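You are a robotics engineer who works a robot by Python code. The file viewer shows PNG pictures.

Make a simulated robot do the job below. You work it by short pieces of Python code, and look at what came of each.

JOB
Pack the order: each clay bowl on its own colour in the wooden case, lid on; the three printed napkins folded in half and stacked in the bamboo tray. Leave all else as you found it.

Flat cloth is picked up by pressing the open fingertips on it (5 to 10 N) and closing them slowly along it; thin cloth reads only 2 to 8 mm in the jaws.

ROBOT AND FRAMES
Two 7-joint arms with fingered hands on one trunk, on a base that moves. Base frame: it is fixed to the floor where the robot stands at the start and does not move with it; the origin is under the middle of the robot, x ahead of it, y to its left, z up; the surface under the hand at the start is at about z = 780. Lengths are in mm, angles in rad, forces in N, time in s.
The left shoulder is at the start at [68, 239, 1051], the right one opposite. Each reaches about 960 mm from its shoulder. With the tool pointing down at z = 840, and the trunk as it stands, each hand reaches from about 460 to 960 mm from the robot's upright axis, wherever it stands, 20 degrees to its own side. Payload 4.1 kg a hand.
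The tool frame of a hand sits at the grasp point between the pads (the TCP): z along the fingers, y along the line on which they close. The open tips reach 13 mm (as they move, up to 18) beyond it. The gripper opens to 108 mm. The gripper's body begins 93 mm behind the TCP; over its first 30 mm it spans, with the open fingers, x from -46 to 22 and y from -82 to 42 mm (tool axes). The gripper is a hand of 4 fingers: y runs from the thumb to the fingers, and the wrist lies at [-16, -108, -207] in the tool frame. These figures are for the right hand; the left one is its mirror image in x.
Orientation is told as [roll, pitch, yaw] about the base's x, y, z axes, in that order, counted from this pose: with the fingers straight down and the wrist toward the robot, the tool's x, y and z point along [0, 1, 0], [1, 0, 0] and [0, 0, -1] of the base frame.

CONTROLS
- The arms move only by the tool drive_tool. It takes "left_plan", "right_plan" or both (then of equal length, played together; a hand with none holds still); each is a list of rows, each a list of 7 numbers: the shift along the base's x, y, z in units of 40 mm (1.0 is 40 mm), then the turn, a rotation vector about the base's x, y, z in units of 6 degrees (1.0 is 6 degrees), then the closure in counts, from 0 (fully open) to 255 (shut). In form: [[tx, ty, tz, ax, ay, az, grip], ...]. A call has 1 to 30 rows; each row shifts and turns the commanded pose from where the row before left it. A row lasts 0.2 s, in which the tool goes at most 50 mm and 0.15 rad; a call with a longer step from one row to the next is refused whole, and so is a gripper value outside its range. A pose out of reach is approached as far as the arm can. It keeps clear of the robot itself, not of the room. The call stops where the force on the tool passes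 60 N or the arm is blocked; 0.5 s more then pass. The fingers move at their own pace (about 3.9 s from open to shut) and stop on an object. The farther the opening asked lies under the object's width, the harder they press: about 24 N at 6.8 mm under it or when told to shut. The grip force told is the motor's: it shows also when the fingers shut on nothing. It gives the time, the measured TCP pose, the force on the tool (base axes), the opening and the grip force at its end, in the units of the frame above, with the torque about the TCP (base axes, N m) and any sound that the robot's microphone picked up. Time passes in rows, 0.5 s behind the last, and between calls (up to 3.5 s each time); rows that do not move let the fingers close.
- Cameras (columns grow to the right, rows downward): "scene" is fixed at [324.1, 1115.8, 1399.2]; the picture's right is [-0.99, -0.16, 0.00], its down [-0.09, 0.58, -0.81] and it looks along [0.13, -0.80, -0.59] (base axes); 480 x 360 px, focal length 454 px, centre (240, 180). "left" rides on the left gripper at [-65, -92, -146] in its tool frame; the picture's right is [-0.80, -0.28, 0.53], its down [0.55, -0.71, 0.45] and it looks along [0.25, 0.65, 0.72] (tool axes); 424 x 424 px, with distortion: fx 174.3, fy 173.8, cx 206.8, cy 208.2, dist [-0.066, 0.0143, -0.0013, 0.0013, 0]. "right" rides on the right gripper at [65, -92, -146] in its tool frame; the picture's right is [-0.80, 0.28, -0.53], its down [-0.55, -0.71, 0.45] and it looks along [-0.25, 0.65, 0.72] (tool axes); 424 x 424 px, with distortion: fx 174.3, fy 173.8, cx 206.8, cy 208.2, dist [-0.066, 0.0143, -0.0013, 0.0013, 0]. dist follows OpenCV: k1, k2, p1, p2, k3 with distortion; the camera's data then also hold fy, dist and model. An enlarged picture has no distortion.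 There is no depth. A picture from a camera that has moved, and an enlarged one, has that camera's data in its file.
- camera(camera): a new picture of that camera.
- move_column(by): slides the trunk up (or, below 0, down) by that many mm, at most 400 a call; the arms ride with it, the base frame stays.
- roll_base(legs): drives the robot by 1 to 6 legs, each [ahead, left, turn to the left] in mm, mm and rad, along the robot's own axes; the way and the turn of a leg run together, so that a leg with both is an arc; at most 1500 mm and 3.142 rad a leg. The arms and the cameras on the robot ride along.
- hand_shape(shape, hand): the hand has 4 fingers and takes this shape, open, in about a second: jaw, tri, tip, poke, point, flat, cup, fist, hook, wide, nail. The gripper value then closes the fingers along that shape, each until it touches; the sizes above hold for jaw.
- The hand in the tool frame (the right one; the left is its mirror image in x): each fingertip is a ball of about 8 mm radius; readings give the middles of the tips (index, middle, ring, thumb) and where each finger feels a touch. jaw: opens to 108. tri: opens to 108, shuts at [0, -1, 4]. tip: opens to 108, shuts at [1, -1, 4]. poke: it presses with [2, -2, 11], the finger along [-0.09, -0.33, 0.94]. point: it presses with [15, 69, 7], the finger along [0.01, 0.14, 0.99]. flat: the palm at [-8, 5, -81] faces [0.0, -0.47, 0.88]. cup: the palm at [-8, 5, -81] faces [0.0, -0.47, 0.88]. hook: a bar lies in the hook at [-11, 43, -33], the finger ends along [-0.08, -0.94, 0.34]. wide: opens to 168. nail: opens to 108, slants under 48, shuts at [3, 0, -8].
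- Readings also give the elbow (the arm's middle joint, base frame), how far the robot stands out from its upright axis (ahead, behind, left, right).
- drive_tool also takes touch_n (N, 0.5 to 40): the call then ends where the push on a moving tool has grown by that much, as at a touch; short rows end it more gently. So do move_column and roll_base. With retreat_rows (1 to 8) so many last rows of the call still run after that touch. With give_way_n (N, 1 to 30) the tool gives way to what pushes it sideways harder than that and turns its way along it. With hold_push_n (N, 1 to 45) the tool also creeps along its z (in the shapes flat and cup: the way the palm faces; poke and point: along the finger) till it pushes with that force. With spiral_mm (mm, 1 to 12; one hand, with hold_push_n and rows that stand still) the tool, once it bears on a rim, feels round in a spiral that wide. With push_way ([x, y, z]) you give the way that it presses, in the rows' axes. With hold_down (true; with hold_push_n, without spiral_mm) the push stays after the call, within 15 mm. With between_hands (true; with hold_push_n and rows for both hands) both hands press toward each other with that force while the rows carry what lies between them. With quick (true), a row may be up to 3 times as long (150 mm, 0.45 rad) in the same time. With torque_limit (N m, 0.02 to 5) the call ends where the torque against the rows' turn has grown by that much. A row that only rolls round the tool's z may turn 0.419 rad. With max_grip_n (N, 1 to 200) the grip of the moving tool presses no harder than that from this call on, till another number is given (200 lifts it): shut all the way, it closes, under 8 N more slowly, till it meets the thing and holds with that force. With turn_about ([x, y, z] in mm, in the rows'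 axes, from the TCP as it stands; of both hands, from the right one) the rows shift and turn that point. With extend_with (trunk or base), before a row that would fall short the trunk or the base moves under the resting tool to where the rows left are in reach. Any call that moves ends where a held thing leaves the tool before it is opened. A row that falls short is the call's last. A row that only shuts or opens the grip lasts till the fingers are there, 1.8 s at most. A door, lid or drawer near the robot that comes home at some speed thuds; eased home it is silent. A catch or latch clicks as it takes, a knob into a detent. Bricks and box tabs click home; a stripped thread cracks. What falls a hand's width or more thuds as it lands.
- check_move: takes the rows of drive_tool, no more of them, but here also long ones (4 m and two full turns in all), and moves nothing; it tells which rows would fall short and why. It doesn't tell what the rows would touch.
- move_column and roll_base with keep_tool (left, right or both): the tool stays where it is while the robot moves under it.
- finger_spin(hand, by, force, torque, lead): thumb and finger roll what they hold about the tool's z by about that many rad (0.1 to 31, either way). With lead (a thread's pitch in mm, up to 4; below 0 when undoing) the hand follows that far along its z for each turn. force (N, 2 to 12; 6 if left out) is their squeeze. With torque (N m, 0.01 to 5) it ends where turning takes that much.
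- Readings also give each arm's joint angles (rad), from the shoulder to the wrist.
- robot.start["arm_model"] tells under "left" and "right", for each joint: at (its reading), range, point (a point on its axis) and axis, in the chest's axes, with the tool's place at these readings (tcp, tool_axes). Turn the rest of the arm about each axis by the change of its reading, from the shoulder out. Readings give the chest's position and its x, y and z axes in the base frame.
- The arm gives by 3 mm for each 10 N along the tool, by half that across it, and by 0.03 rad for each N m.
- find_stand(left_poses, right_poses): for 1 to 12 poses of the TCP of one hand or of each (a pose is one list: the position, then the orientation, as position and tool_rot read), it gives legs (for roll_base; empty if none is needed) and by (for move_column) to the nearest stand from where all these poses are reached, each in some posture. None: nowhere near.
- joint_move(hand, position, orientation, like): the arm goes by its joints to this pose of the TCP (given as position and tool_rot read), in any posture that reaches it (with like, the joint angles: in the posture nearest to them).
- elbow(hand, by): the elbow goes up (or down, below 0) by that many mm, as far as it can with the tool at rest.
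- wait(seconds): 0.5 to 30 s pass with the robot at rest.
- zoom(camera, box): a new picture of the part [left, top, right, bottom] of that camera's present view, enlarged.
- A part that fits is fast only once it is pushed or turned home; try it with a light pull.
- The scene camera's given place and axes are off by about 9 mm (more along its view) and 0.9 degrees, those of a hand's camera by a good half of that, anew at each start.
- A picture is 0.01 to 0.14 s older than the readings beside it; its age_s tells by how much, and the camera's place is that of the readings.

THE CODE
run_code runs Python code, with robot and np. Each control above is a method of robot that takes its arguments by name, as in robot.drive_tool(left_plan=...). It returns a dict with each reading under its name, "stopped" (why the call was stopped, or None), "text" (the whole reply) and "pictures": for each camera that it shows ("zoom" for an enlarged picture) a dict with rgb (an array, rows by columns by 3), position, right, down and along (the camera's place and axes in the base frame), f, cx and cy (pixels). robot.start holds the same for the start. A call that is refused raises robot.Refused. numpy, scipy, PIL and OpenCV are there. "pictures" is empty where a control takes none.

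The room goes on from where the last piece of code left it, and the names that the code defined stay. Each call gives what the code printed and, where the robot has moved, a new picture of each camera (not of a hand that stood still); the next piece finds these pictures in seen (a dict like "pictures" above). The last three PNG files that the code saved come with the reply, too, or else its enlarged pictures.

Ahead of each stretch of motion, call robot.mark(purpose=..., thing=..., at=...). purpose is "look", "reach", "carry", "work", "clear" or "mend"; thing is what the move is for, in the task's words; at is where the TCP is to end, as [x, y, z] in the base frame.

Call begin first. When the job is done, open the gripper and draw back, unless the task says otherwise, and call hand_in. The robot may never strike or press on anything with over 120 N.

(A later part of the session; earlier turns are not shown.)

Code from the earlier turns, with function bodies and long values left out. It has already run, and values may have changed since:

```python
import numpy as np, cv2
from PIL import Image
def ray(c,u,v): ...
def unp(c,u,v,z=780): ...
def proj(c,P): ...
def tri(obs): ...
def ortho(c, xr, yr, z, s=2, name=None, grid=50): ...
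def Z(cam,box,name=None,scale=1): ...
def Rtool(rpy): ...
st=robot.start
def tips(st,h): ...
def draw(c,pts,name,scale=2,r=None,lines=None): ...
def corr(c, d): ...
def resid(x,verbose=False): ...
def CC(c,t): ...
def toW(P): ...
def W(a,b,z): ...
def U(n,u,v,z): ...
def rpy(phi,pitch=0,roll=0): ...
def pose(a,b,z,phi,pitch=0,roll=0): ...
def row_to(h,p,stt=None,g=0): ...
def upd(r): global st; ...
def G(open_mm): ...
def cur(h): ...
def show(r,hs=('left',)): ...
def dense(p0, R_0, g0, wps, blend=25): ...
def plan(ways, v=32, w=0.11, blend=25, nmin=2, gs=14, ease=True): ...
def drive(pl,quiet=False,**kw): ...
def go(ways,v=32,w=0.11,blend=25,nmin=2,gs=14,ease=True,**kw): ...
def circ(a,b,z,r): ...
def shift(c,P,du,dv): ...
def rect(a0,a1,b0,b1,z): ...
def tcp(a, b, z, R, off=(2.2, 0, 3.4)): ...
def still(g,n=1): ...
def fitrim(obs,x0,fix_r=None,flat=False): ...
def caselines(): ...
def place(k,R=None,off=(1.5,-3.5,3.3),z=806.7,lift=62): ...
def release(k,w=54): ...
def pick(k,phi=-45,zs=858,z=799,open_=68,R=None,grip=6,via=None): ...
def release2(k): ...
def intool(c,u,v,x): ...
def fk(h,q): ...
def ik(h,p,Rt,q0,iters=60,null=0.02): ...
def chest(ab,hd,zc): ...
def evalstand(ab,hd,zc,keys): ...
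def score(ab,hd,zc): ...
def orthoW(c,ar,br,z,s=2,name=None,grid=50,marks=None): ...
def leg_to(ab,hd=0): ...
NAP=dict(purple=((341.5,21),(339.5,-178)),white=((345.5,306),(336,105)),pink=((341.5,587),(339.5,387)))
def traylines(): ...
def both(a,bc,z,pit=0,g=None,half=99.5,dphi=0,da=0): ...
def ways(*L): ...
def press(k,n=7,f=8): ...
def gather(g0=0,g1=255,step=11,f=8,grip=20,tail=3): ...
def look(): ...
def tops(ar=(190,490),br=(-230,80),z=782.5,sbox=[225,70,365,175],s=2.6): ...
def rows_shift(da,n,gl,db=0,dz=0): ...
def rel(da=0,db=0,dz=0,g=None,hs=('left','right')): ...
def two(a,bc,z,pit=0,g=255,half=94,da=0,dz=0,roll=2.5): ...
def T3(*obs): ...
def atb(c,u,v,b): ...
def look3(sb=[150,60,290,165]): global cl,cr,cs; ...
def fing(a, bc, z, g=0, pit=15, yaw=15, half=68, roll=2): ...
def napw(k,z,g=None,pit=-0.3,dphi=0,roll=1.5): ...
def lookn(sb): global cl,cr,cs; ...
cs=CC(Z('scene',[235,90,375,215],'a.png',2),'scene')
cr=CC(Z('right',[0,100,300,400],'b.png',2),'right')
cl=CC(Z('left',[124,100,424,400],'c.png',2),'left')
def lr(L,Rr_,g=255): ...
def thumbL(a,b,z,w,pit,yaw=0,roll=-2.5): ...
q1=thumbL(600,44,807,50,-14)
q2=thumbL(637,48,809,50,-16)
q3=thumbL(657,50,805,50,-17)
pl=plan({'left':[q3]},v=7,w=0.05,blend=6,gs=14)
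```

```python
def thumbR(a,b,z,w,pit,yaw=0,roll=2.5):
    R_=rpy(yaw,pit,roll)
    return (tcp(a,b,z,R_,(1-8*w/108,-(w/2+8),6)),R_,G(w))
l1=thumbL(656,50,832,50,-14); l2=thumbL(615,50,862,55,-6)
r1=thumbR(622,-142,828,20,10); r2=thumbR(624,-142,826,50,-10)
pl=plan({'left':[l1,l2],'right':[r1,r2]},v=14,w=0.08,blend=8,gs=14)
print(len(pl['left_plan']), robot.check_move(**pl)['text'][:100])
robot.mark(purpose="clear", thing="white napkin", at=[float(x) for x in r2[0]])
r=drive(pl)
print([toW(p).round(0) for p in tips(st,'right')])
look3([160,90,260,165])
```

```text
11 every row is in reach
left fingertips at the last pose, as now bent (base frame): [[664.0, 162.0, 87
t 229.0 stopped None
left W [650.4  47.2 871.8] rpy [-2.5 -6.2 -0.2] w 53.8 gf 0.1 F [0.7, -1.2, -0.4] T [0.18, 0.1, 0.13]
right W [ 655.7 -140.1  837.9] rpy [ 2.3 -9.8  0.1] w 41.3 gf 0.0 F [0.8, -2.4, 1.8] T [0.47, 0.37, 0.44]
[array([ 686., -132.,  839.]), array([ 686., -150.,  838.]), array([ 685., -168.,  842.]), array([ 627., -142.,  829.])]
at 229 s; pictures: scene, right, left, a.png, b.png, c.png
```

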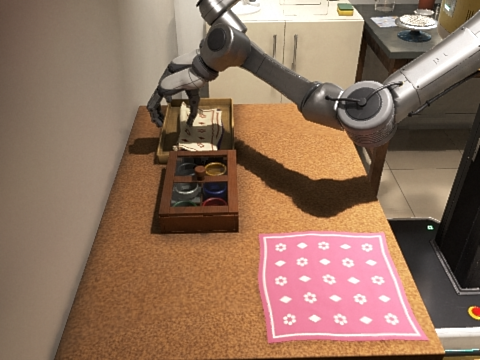

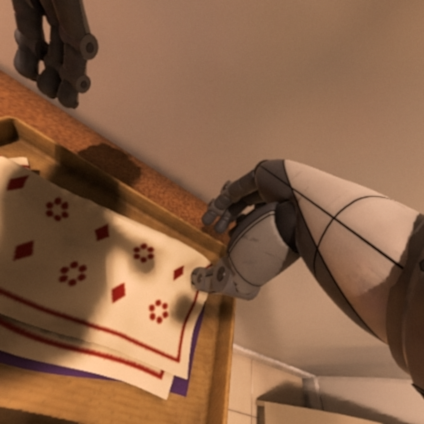

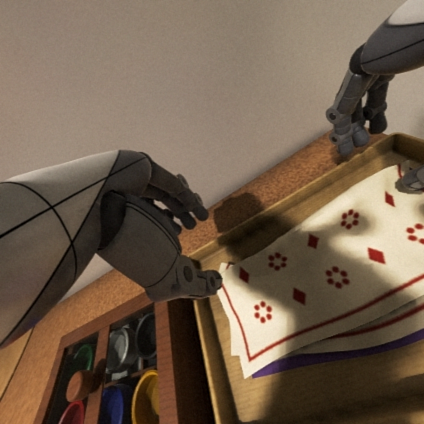

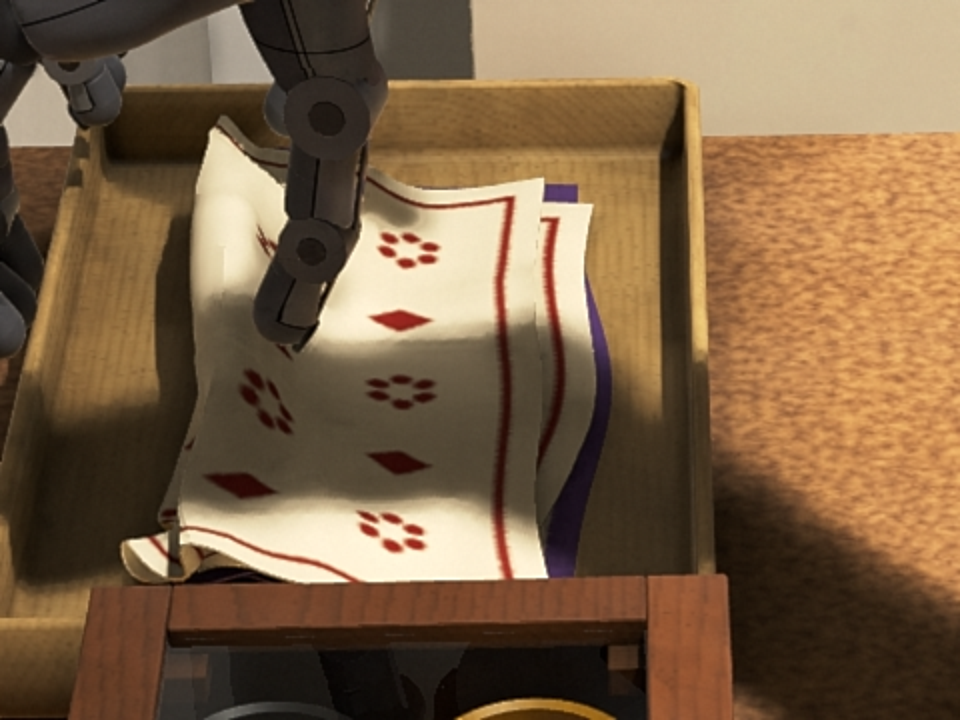

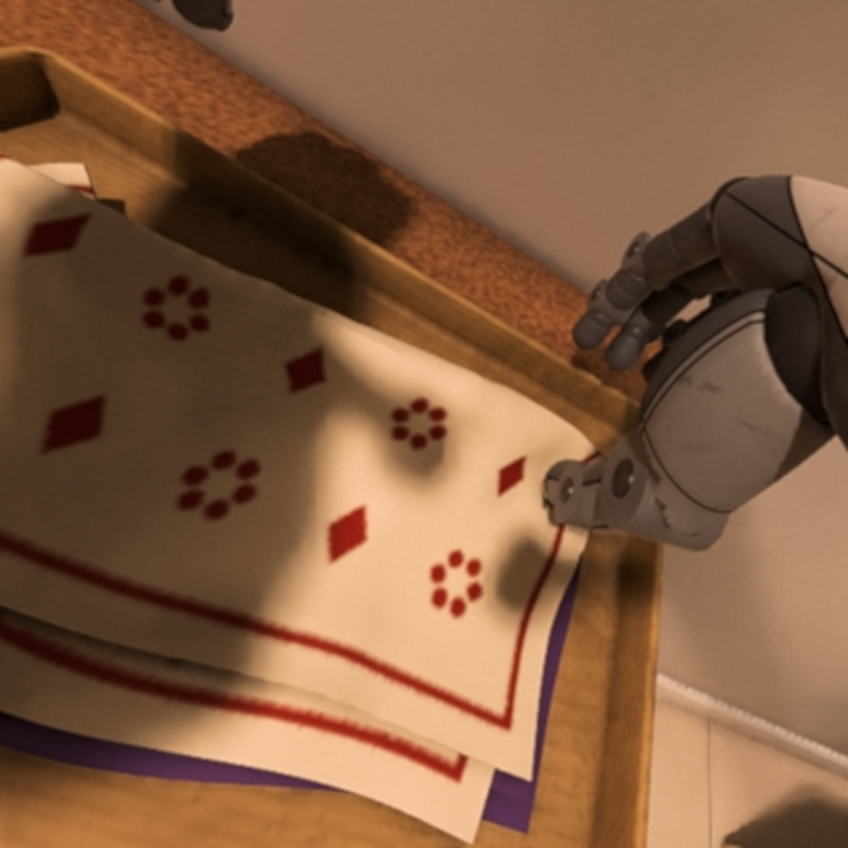

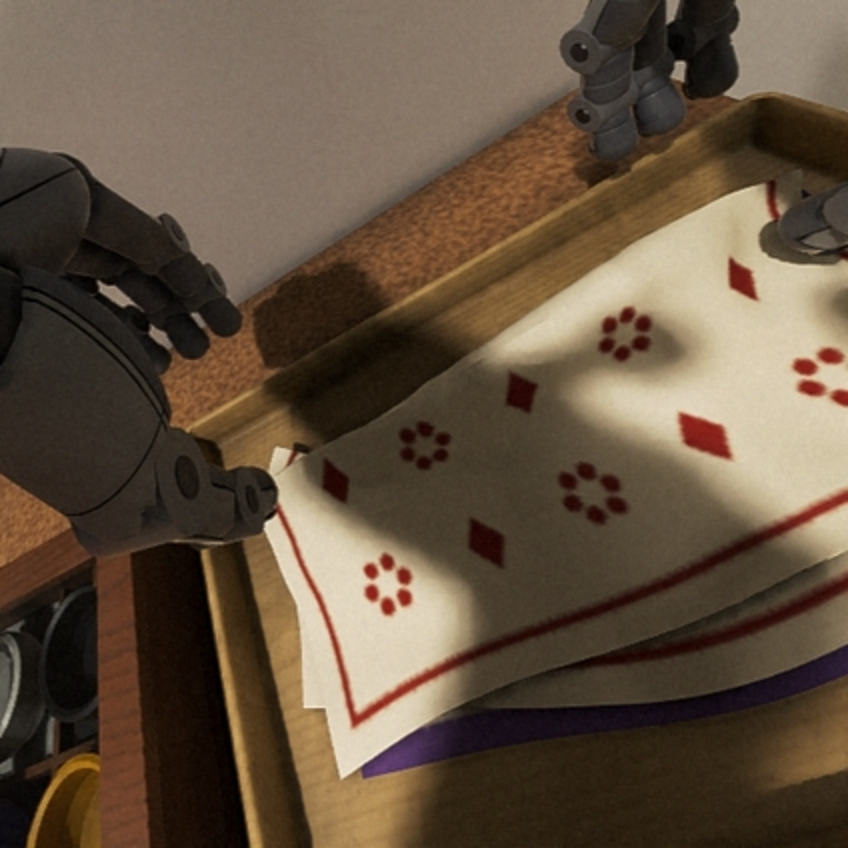

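```python
print('topR',T3((cr,531,781),(cs,543,178)))
print('botR',T3((cr,472,843),(cs,593,205)))
print('purpR',T3((cr,527,832),(cs,577,185)))
for z in (789,793):
    print(z,'topL',U(cl,342,779,z),'botL',U(cl,304,707,z),'purpL',U(cl,364,777,z))
print('diamond L r2',T3((cl,335,481),(cr,56,235),(cs,241,486)))
print('flower2 r2',T3((cl,425,445),(cr,177,307),(cs,265,402)))
print('diamond3 r2',T3((cl,521,391),(cr,306,370)))
print('flower4 r2',T3((cl,625,333),(cr,418,424)))
print('diamond5 r2',T3((cl,742,278),(cr,512,475)))
for nm,(u,v,b) in dict(Lapex=(122,548,80),Ltop=(182,528,80),Rapex=(222,117,-175),mid=(194,280,-85),mid2=(196,390,-20)).items(): print(nm,atb(cs,u,v,b))
cs2=CC(Z('scene',[165,130,215,160],'d.png',2),'scene')
tops(ar=(490,720),br=(-220,120),z=790,sbox=[150,70,280,168],s=2.6)
Image.open('d.png').save('a.png')
```

```text
topR (array([ 556.7, -172.7,  790.6]), array([0.2, 0.2]))
botR (array([ 541.6, -160.1,  787.6]), array([0.4, 0.4]))
purpR (array([ 546.7, -177.3,  785.7]), array([0.4, 0.4]))
789 topL [547.9  78.7 789. ] botL [568.9  85.7 789. ] purpL [546.7  70.7 789. ]
793 topL [548.   76.9 793. ] botL [568.5  83.9 793. ] purpL [546.8  69.1 793. ]
diamond L r2 (array([632.5,  35.8, 806.6]), array([0.8, 0.7, 0.3]))
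flower2 r2 (array([628.5,  -4.7, 808.9]), array([0.9, 0.5, 0.4]))
diamond3 r2 (array([631.2, -46.6, 806. ]), array([0.4, 0.4]))
flower4 r2 (array([633.3, -88.9, 805. ]), array([0.3, 0.3]))
diamond5 r2 (array([ 632.9, -130.3,  803.6]), array([0.8, 0.8]))
Lapex [659.1  80.  815.4]
Ltop [643.3  80.  821.1]
Rapex [ 653.2 -175.   811.2]
mid [654.9 -85.  803.9]
mid2 [649.1 -20.  804.5]
at 229 s; pictures: b.png, c.png, a.png
```

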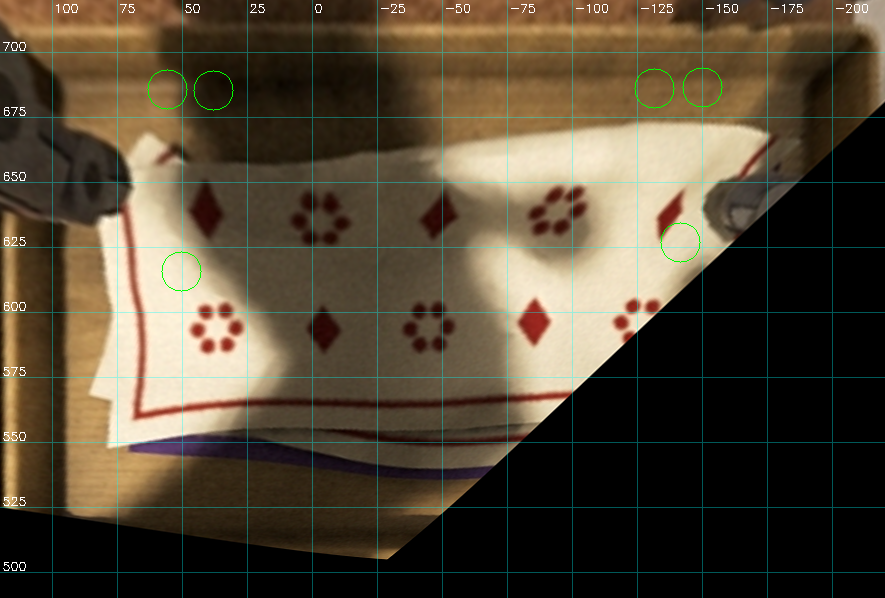

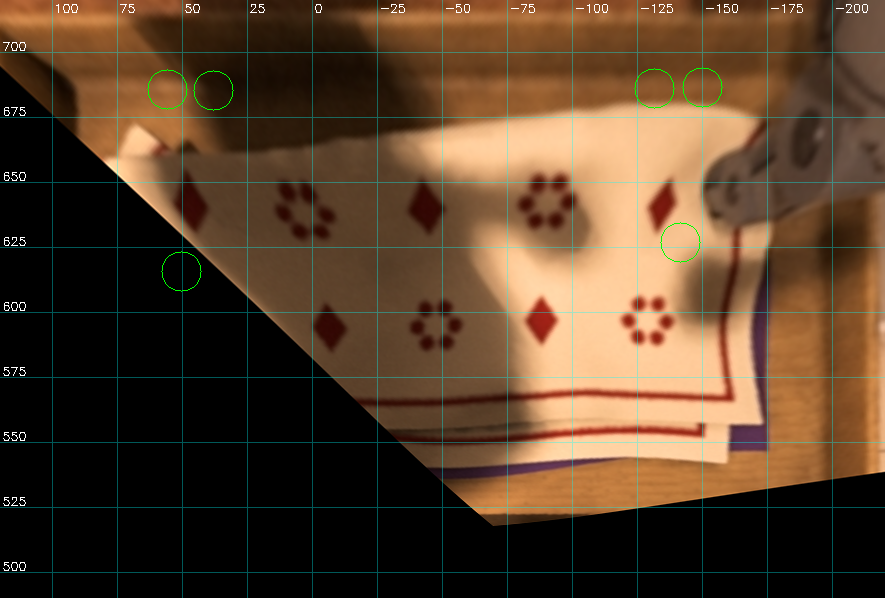

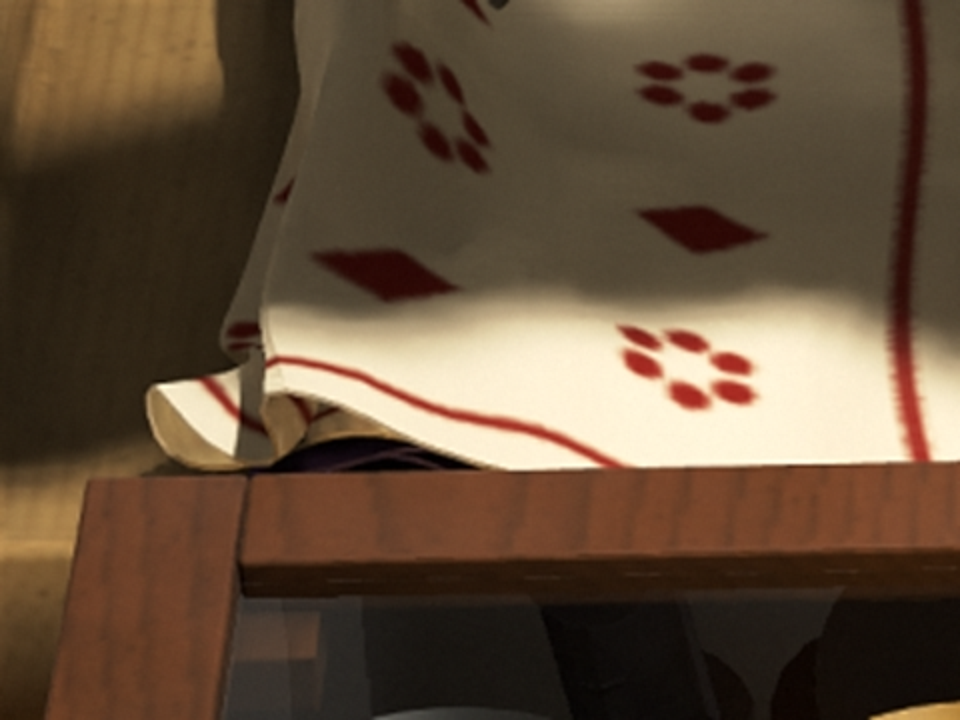

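```python
print({k:v for k,v in st.items() if any(s in k for s in('stand','robot','chest','elbow','out'))})
print(NAP)
cs=CC(Z('scene',[245,215,440,360],'a.png',2),'scene')
orthoW(cs,(180,500),(330,650),782.5,s=2.6,name='b.png',grid=25)
def pose(p): return [float(x) for x in p[0]]+[float(x) for x in p[1].as_euler('xyz')]
P=[two(340,488,z,-0.3,half=96,roll=1.5) for z in (792,930)]
print(robot.find_stand(left_poses=[pose(p['left']) for p in P],right_poses=[pose(p['right']) for p in P])['text'])
```

```text
{'left_elbow': [196.0, 317.0, 1000.0], 'right_elbow': [371.0, -317.0, 1183.0], 'robot x, y, heading': [-137.4, -48.4, 0.189], 'stands out': [860.0, 290.0, 380.0, 440.0], 'chest position': [-133.1, -48.5, 1210.1], 'chest axes': [[0.983, 0.1835, -0.0053], [-0.1835, 0.983, 0.0003], [0.0053, 0.0007, 1.0]], "left joints allow a turn about the tool's z of": [1.571, -0.873], "right joints allow a turn about the tool's z of": [0.873, -0.349]}
{'purple': ((343.5, 19), (342.5, -175)), 'white': ((362.3, 299.5), (353.3, 107.5)), 'pink': ((341.5, 587), (339.5, 387))}
legs: [[75.0, 225.0, 0.0]]
by: 100.0
at 229 s; pictures: scene, a.png, b.png
```

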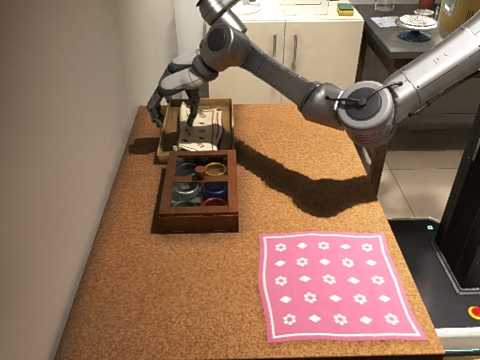

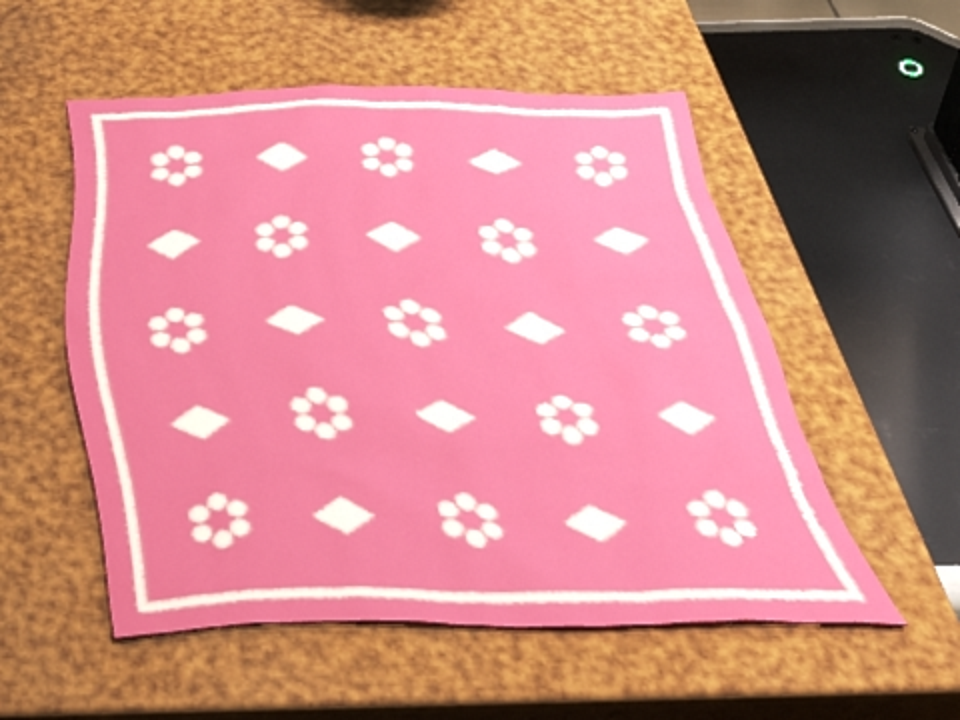

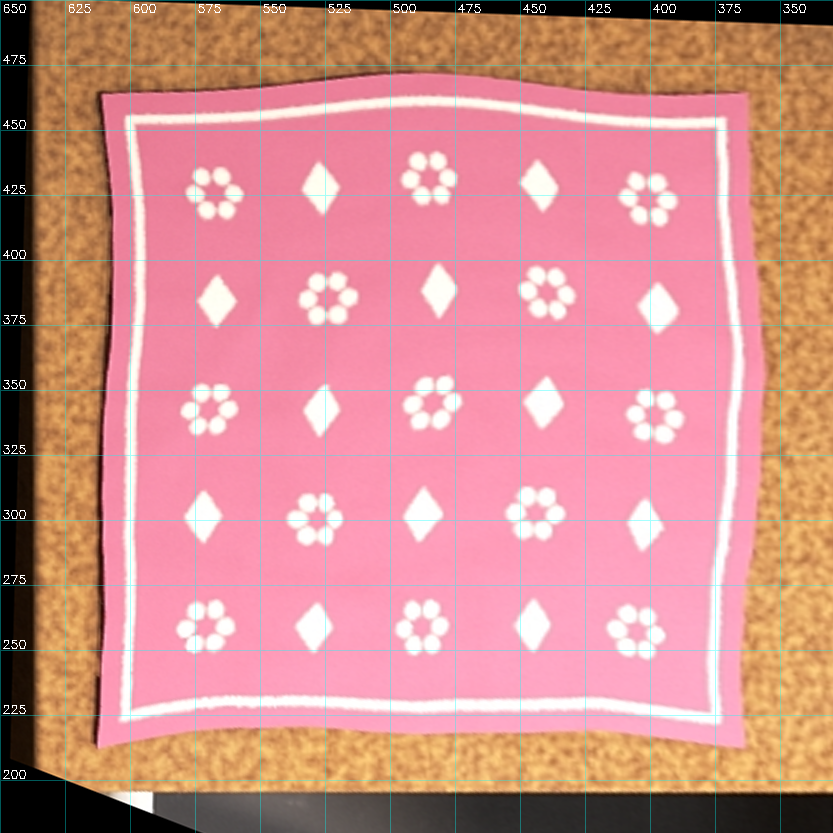

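```python
def rows_to(seq):
    out={}
    for h in ('left','right'):
        p,R_=cur(h); rows=[]
        for s in seq:
            q,Q,g=s[h]
            rows.append([float(x) for x in list((q-p)/40)+list((Q*R_.inv()).as_rotvec()/np.radians(6))+[g]]); p,R_=q,Q
        out[h+'_plan']=rows
    return out
B0=toW(np.r_[st['robot x, y, heading'][:2],0])[:2]; print(B0)
for ba,bb in ((-144,250),(-144,320),(-144,400),(-170,320),(-170,400)):
    da,db=ba-B0[0],bb-B0[1]
    seq=[two(342-da,483.5-db,z,-0.3,g=G(92),half=95,roll=1.5) for z in (900,850,790,930)]
    t=robot.check_move(**rows_to(seq))['text']
    print(ba,bb,t.split('fingertips')[0][:400])
```

```text
[-143.91942373  -22.55037632]
-144 250 every row is in reach
left 
-144 320 every row is in reach
left 
-144 400 every row is in reach
left 
-170 320 every row is in reach
left 
-170 400 every row is in reach
left
at 229 s; pictures: scene
```

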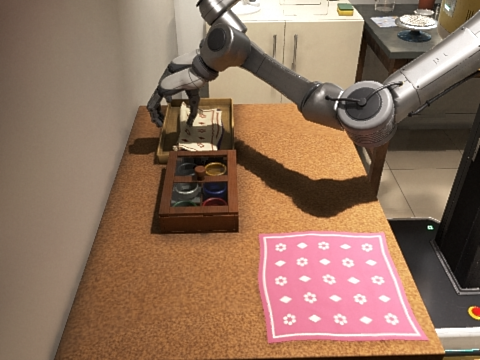

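```python
for ba,bb in ((-144,100),(-144,150),(-144,200),(-144,250)):
    da,db=ba-B0[0],bb-B0[1]
    seq=[two(342-da,483.5-db,z,-0.3,g=G(92),half=95,roll=1.5) for z in (900,850,790,930)]
    t=robot.check_move(**rows_to(seq))['text']
    print(ba,bb,t.split('fingertips')[0][:300])
    seq+= [two(400-da,100-db,950,-5,half=95),two(560-da,-48-db,950,-10,half=95),two(675-da,-48-db,905,-15,half=95),two(620-da,-48-db,870,-25,half=95),two(560-da,-48-db,815,-35,half=95)]
    t=robot.check_move(**rows_to(seq))['text']
    print('   tray:',t.split('fingertips')[0][:500])
```

```text
-144 100 every row is in reach
left 
   tray: right hand would fall short: row 9 (row 9: joint 5 at its end (1 is at the shoulder); short by 67.0 mm and 0.14 rad; another posture of the arm reaches the last pose; with extend_with the robot looks for a place from which the rows are in reach)
left 
-144 150 every row is in reach
left 
   tray: every row is in reach
left 
-144 200 every row is in reach
left 
   tray: every row is in reach
left 
-144 250 every row is in reach
left 
   tray: every row is in reach
left
at 229 s; pictures: scene
```

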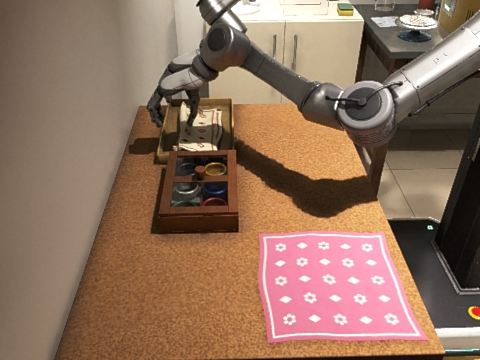

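```python
BB=215; sh=BB-B0[1]
w1={'left':(W(625,55,900),rpy(0,-5,-2),G(62)),'right':(W(640,-138,885),rpy(0,-8,2),G(56))}
w2=two(480,60,915,-3,g=G(80),half=96,roll=2)
w3=two(343,483.5-sh,870,-0.3,g=G(92),half=95,roll=1.5)
pl=plan(ways(w1,w2,w3),v=42,w=0.1,blend=60)
print(len(pl['left_plan']),robot.check_move(**pl)['text'][:60])
robot.mark(purpose="reach", thing="pink napkin", at=[float(x) for x in W(343,578.5,870)])
r=drive(pl)
if not r['stopped']:
    r=upd(robot.roll_base(legs=[leg_to((-144,BB))])); show(r,('left','right'))
    print(toW(np.r_[st['robot x, y, heading'][:2],0]),np.degrees(st['robot x, y, heading'][2]))
tops(ar=(180,500),br=(330,650),z=782.5,sbox=[245,215,440,360],s=2.6)
```

```text
14 every row is in reach
left fingertips at the last pose, as n
t 232.9 stopped None
left W [342.9 340.9 870.3] rpy [-1.6  0.  -0.1] w 90.6 gf 0.0 F [1.2, 0.7, -0.8] T [-0.03, 0.03, -0.07]
right W [342.4 151.2 870.2] rpy [ 1.5 -0.5 -0.1] w 92.6 gf 0.1 F [-1.9, -0.2, 1.4] T [-0.11, -0.22, 0.26]
t 234.9 stopped None
left W [345.2 570.6 871.4] rpy [-1.4  0.  -0.4] w 90.6 gf 0.0 F [1.2, -0.4, 0.4] T [0.02, 0.16, 0.11]
right W [344.2 380.8 870.6] rpy [ 1.7 -0.5 -0.4] w 92.6 gf 0.0 F [0.1, 0.7, 1.5] T [-0.05, 0.18, 0.19]
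[-146.63061022  210.85204326    0.        ] 10.427831871380983
at 235 s; pictures: scene, right, left, a.png, b.png, c.png
```

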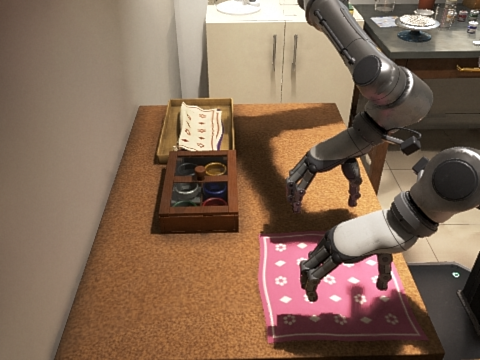

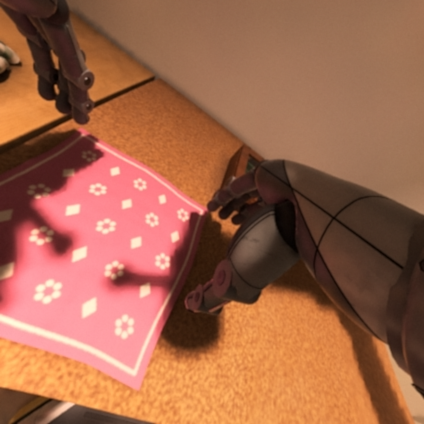

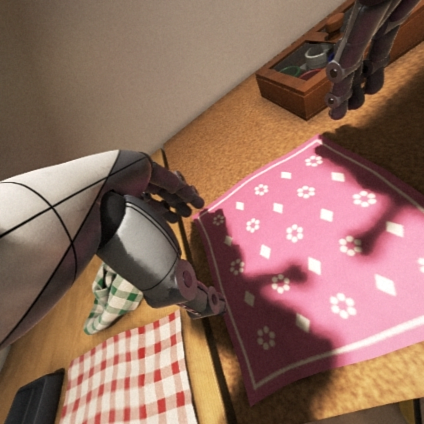

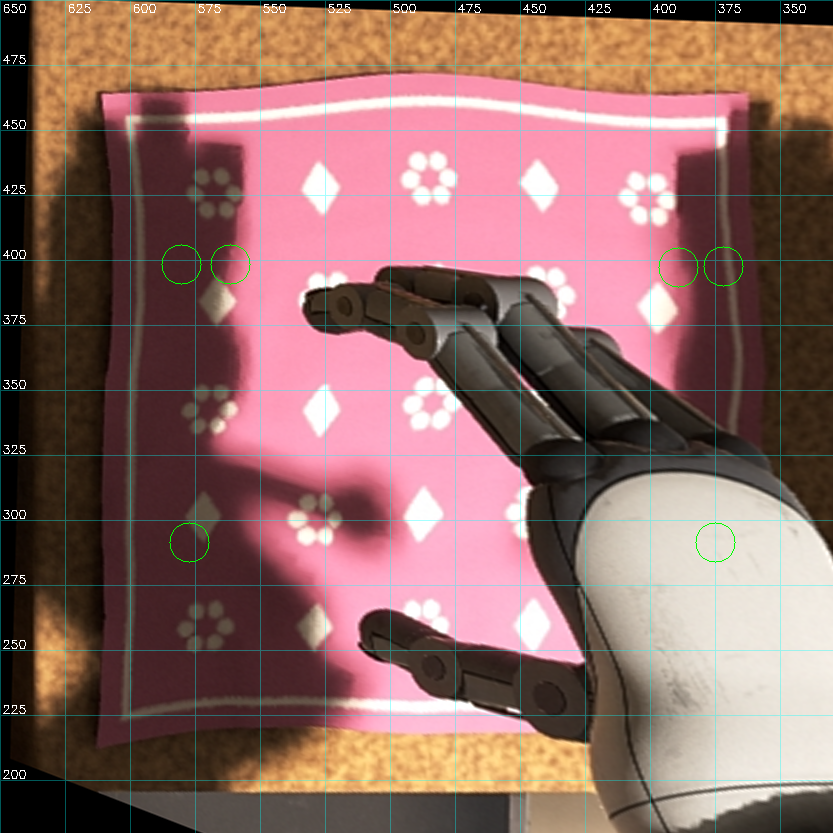

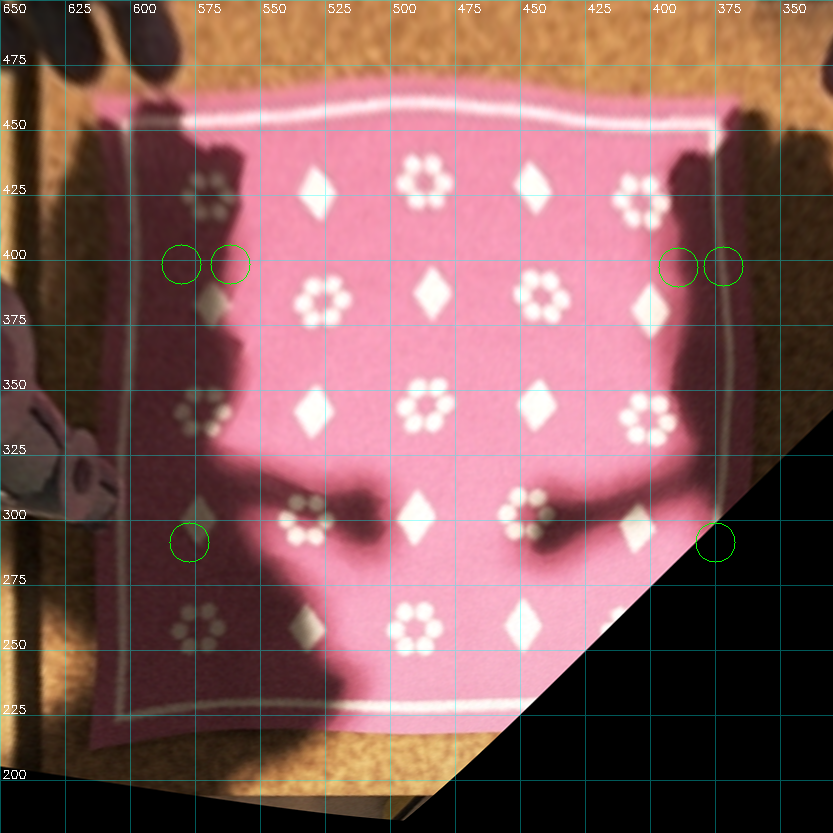

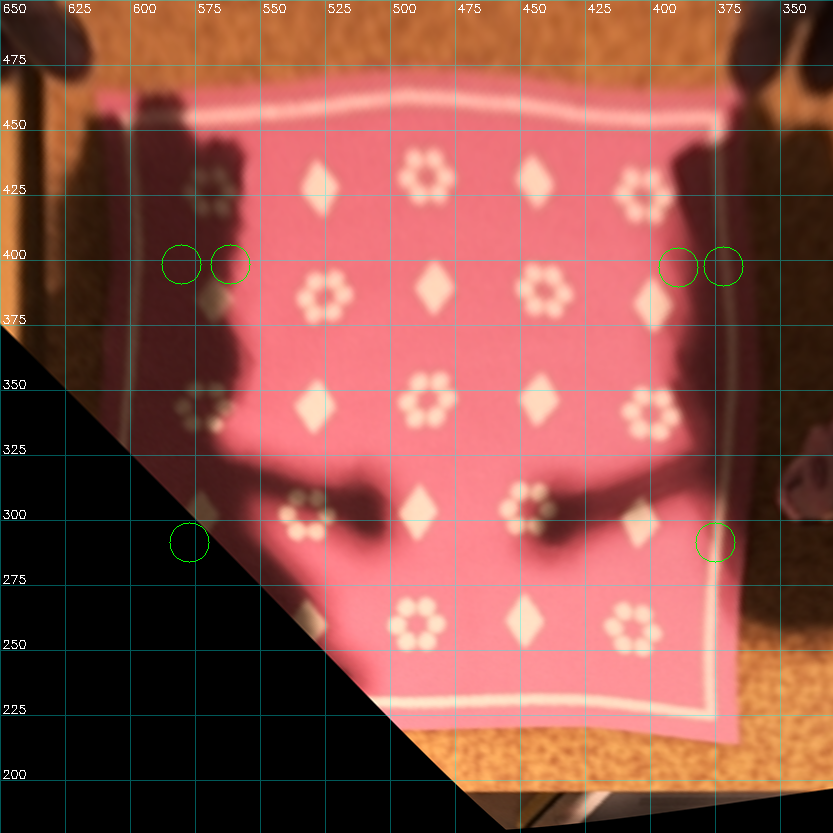

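```python
NAP['pink']=((349.5,581),(347,391))
robot.mark(purpose="reach", thing="pink napkin", at=[float(x) for x in W(349.5,581,792)])
r=go(ways(napw('pink',798,G(92))),v=22)
r=drive({'left_plan':still(G(92),7),'right_plan':still(G(92),7)},hold_push_n=8)
for h in ('left','right'): print(h,[toW(p).round(0) for p in tips(st,h)], r.get(h+'_finger_touch'))
print(r['text'][-1500:])
```

```text
t 236.5 stopped None
left W [348.7 582.8 796.8] rpy [-1.7 -0.3  0.1] w 90.6 gf 0.1 F [-0.8, 1.2, 1.1] T [-0.23, -0.16, 0.08]
right W [346.8 393.5 797.2] rpy [ 1.3 -0.4  0.2] w 92.6 gf 0.0 F [-0.9, -3.2, 1.8] T [0.41, 0.05, 0.33]
t 238.4 stopped None
left W [349.3 583.  791.7] rpy [-1.5 -1.   0.3] w 90.7 gf 0.0 F [-1.3, 1.4, 8.0] T [-0.01, -0.23, 0.14]
right W [346.8 393.4 792.6] rpy [ 1.3 -0.9  0.3] w 92.6 gf 0.0 F [-0.3, -2.1, 7.8] T [0.27, -0.07, 0.41]
left_mean force [-0.67, 1.12, 5.05]
right_mean force [-0.53, -1.72, 4.34]
left [array([403., 574., 789.]), array([402., 593., 789.]), array([403., 611., 790.]), array([295., 589., 789.])] None
right [array([400., 402., 788.]), array([400., 383., 788.]), array([401., 367., 792.]), array([294., 387., 789.])] None
t: 238.4
left_position: [237.2, 636.9, 791.7]
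left_tool_rot: [-0.026, -0.017, 0.188]
left_ft_force: [-1.3, 1.4, 8.0]
left_mean force: [-0.67, 1.12, 5.05]
left_torque: [-0.01, -0.23, 0.14]
left_width: 90.7
left_finger_force: 0.0
left_shape: jaw
left_fingertips: [[-8.9, 53.2, 4.0], [10.2, 53.0, 3.4], [27.3, 53.9, 1.8], [6.3, -54.0, 2.1]]
left_joint angles: [-0.073, 0.927, -0.375, 2.208, 0.367, -1.126, 0.791]
left_elbow: [-205.0, 724.0, 970.0]
right_position: [269.3, 450.0, 792.6]
right_tool_rot: [0.023, -0.016, 0.188]
right_ft_force: [-0.3, -2.1, 7.8]
right_mean force: [-0.53, -1.72, 4.34]
right_torque: [0.27, -0.07, 0.41]
right_width: 92.6
right_finger_force: 0.0
right_shape: jaw
right_fingertips: [[8.5, 53.0, 5.2], [-10.9, 52.9, 4.8], [-27.1, 53.8, 1.2], [-6.3, -52.8, 2.6]]
right_joint angles: [1.435, 0.058, -1.609, 1.496, -2.421, 1.412, -1.229]
right_elbow: [287.0, 133.0, 1143.0]
left joints allow a turn about the tool's z of: [4.189, -0.524]
right joints allow a turn about the tool's z of: [1.222, -1.222]
trunk travel left (down, up): [-717.0, 223.0]
robot x, y, heading: [-182.6, 180.7, 0.182]
stands out: [570.0, 290.0, 620.0, 310.0]
chest position: [-179.6, 183.6, 1209.8]
chest axes: [[0.9837, 0.1798, -0.0017], [-0.1798, 0.9837, -0.0018], [0.0014, 0.002, 1.0]]
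at 238 s; pictures: scene, right, left
```

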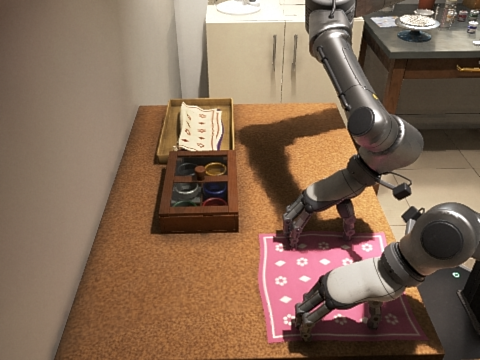

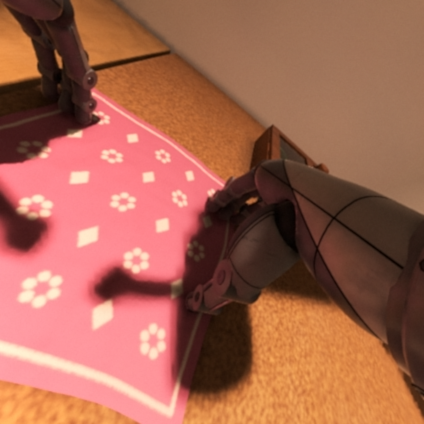

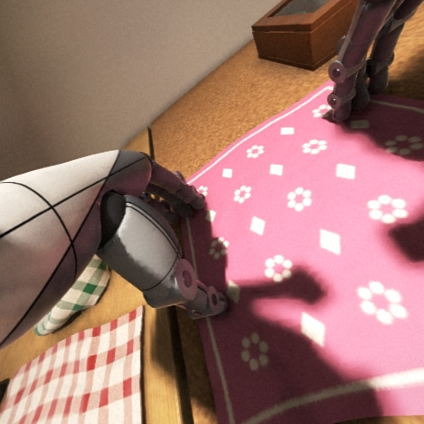

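```python
robot.mark(purpose="work", thing="pink napkin", at=[float(x) for x in W(349.5,583,795)])
r=drive({'left_plan':still(255,3),'right_plan':still(255,3)},hold_push_n=7,max_grip_n=20)
for h in ('left','right'): print(h,[toW(p).round(0) for p in tips(st,h)])
tops(ar=(180,500),br=(330,650),z=782.5,sbox=[245,215,440,360],s=2.6)
cs=CC(Z('scene',[260,230,430,358],'a.png',2),'scene')
```

```text
t 243.1 stopped None
left W [349.4 582.8 792.4] rpy [-1.8 -0.4  0.1] w 13.0 gf 19.8 F [-0.6, -0.2, 8.8] T [-0.21, 0.03, -0.03]
right W [348.9 392.9 792.4] rpy [ 1.3 -1.1  0.2] w 30.4 gf 19.9 F [2.0, -0.3, 5.3] T [0.47, -0.28, 0.21]
left_mean force [-0.41, -0.14, 8.03]
right_mean force [1.61, -0.36, 5.08]
left [array([349., 575., 790.]), array([373., 593., 791.]), array([357., 609., 792.]), array([339., 582., 791.])]
right [array([358., 401., 790.]), array([390., 385., 790.]), array([373., 365., 792.]), array([344., 395., 795.])]
at 244 s; pictures: scene, right, left, b.png, c.png, a.png
```

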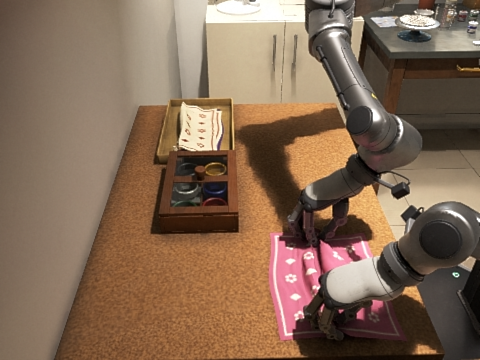

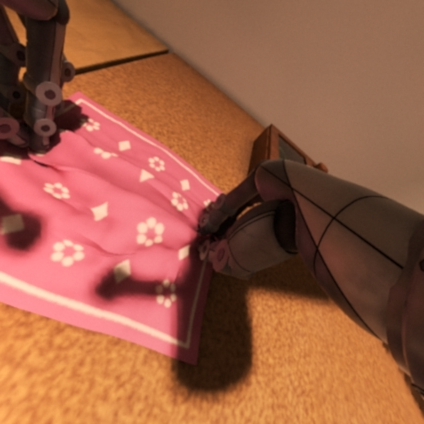

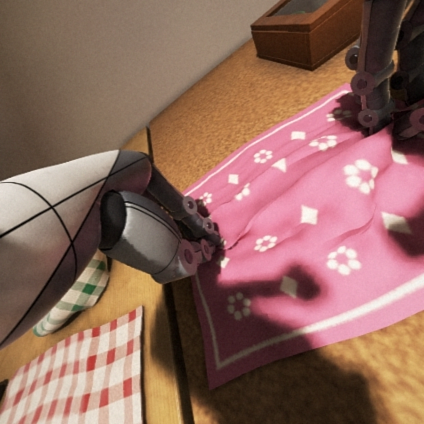

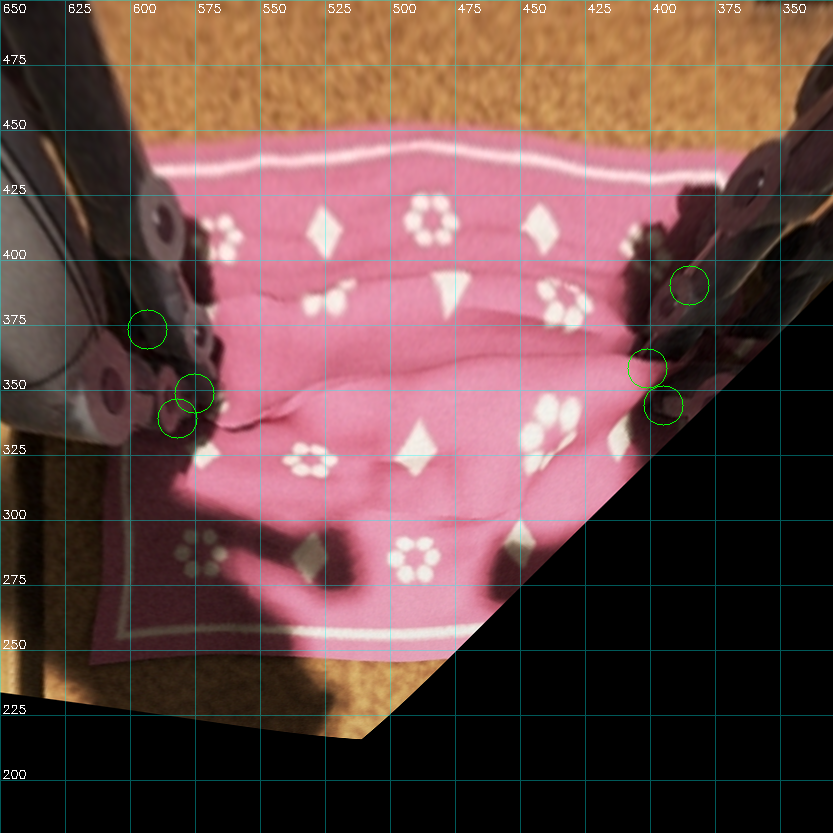

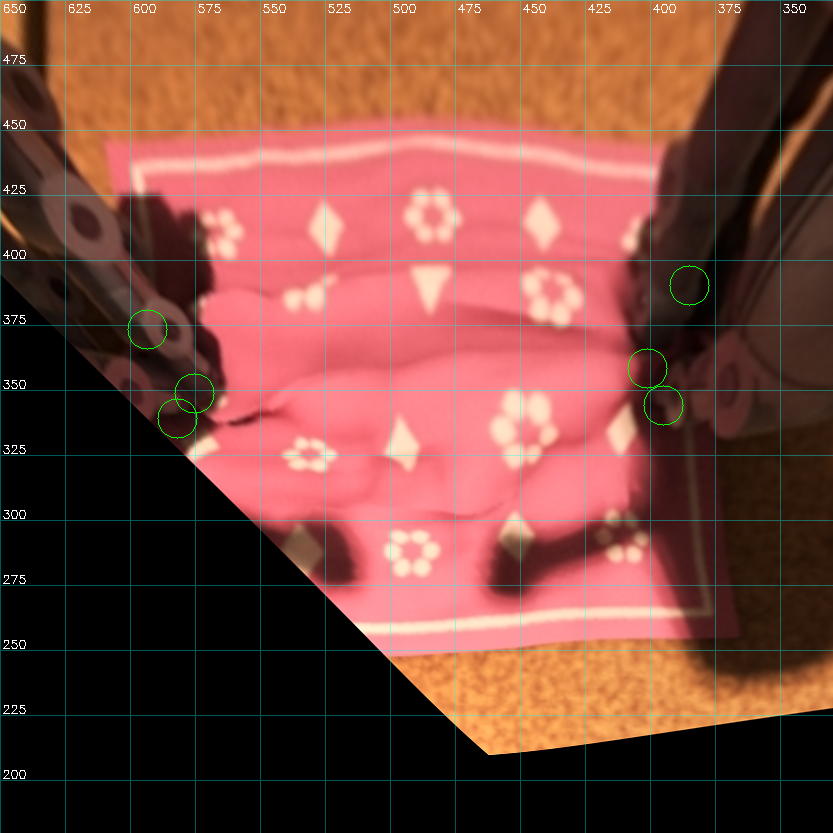

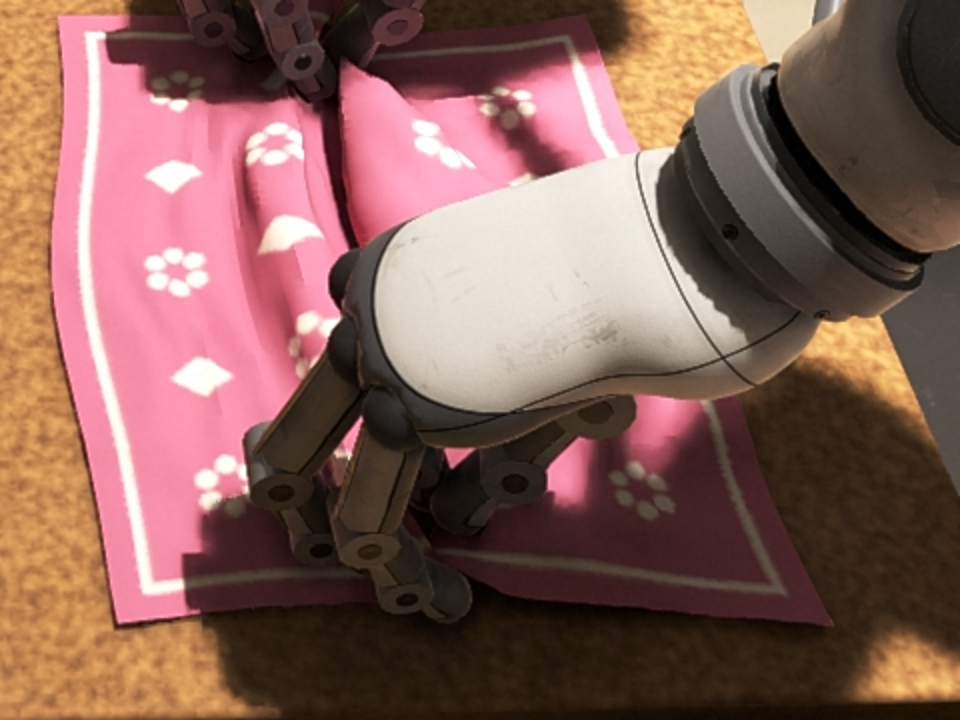

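```python
Z('scene',[290,225,340,262],'a.png',2)
Z('right',[150,180,270,300],'b.png',2); Z('left',[154,180,274,300],'c.png',2)
print(st['left_fingertips'],st['right_fingertips'])
print([ (k,v) for k,v in r.items() if 'touch' in k or 'feel' in k])
```

```text
[[-7.7, -0.8, 2.8], [10.3, 24.1, 1.1], [26.5, 7.6, -0.1], [-0.9, -10.2, 1.0]] [[7.9, 9.2, 3.2], [-8.3, 41.2, 3.4], [-28.2, 24.1, 0.6], [2.0, -4.8, -2.6]]
[]
at 246 s; pictures: a.png, b.png, c.png
```

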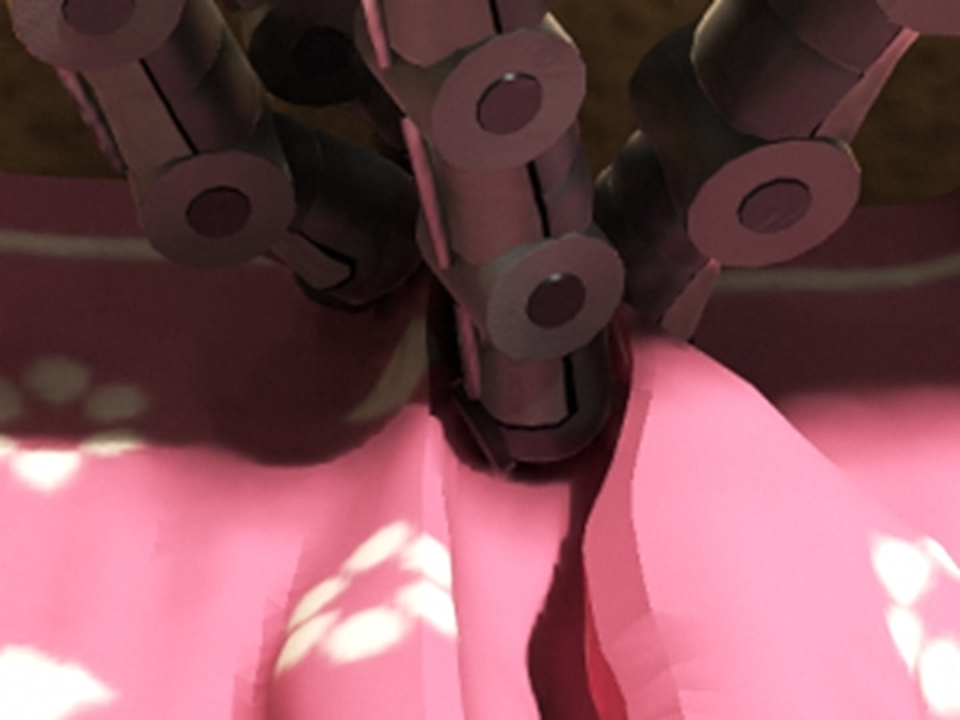

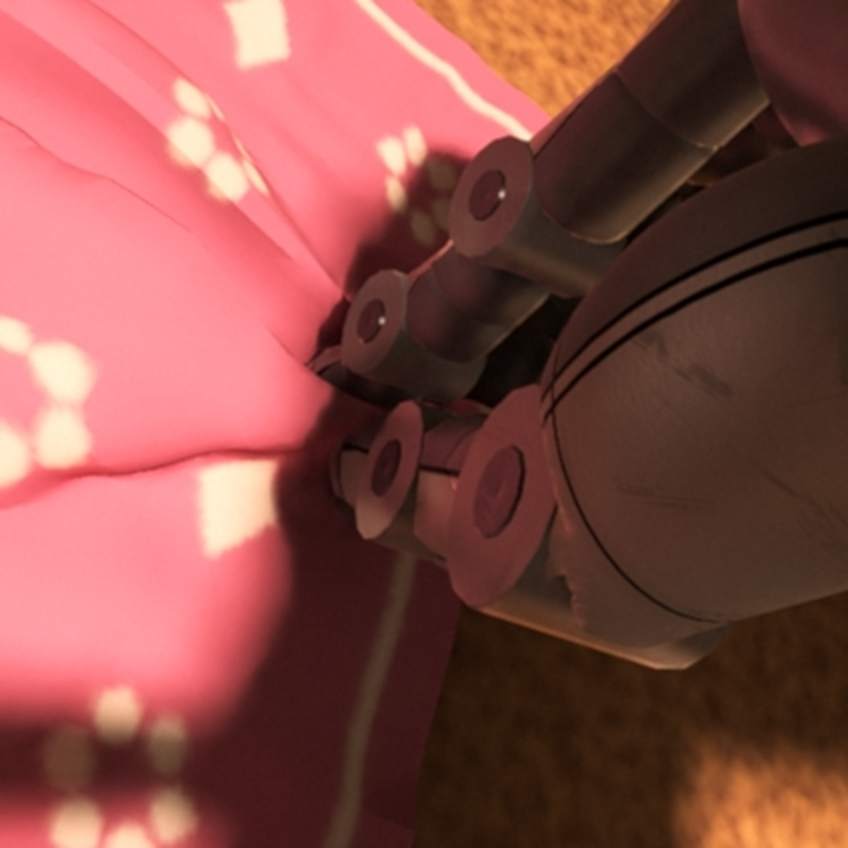

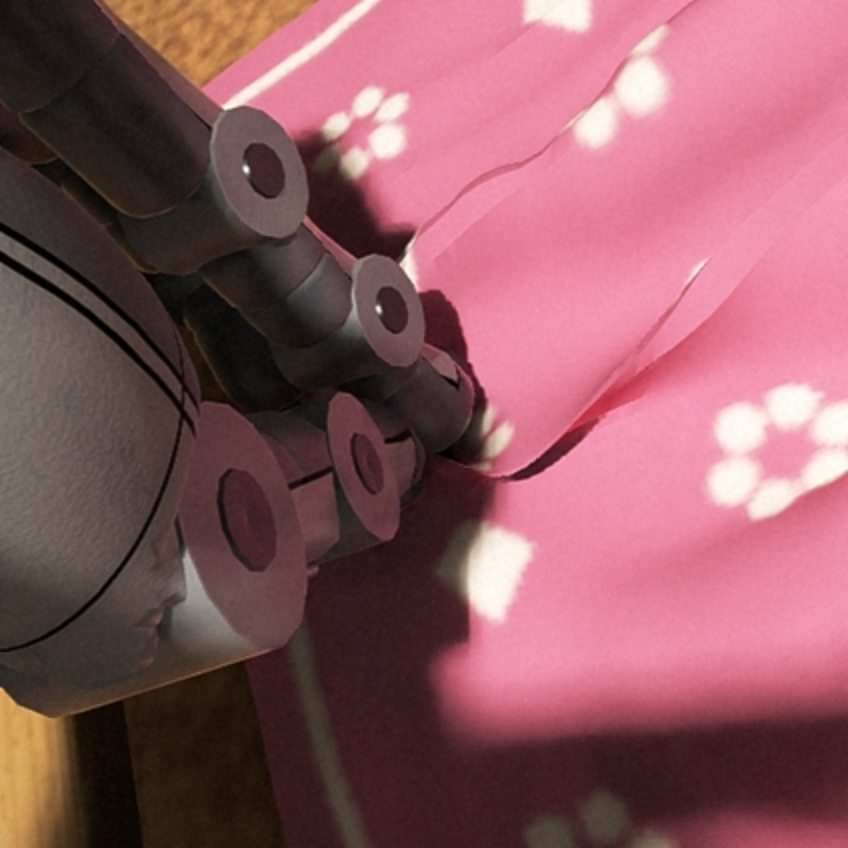

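```python
robot.mark(purpose="carry", thing="pink napkin", at=[float(x) for x in W(349.5,583,830)])
r=go(ways(rel(0,0,32,255)),v=6,max_grip_n=20)
for h in ('left','right'): print(h,[toW(p).round(0) for p in tips(st,h)])
look3([260,200,430,358])
```

```text
t 247.1 stopped stopped in row 5 (left hand): the held thing left the tool; the commanded pose is now the measured one
left W [349.4 583.1 809.1] rpy [-1.7 -0.4  0.2] w 5.9 gf 0.1 F [-0.3, -1.0, -1.3] T [0.03, -0.13, 0.07]
right W [346.8 393.8 808.8] rpy [ 1.3 -0.4  0.2] w 2.3 gf 19.4 F [-0.6, -0.4, -0.8] T [0.19, -0.09, 0.14]
left [array([353., 574., 805.]), array([371., 593., 805.]), array([353., 610., 809.]), array([342., 582., 806.])]
right [array([354., 405., 804.]), array([367., 384., 808.]), array([355., 367., 807.]), array([345., 396., 807.])]
at 247 s; pictures: scene, right, left, a.png, b.png, c.png
```

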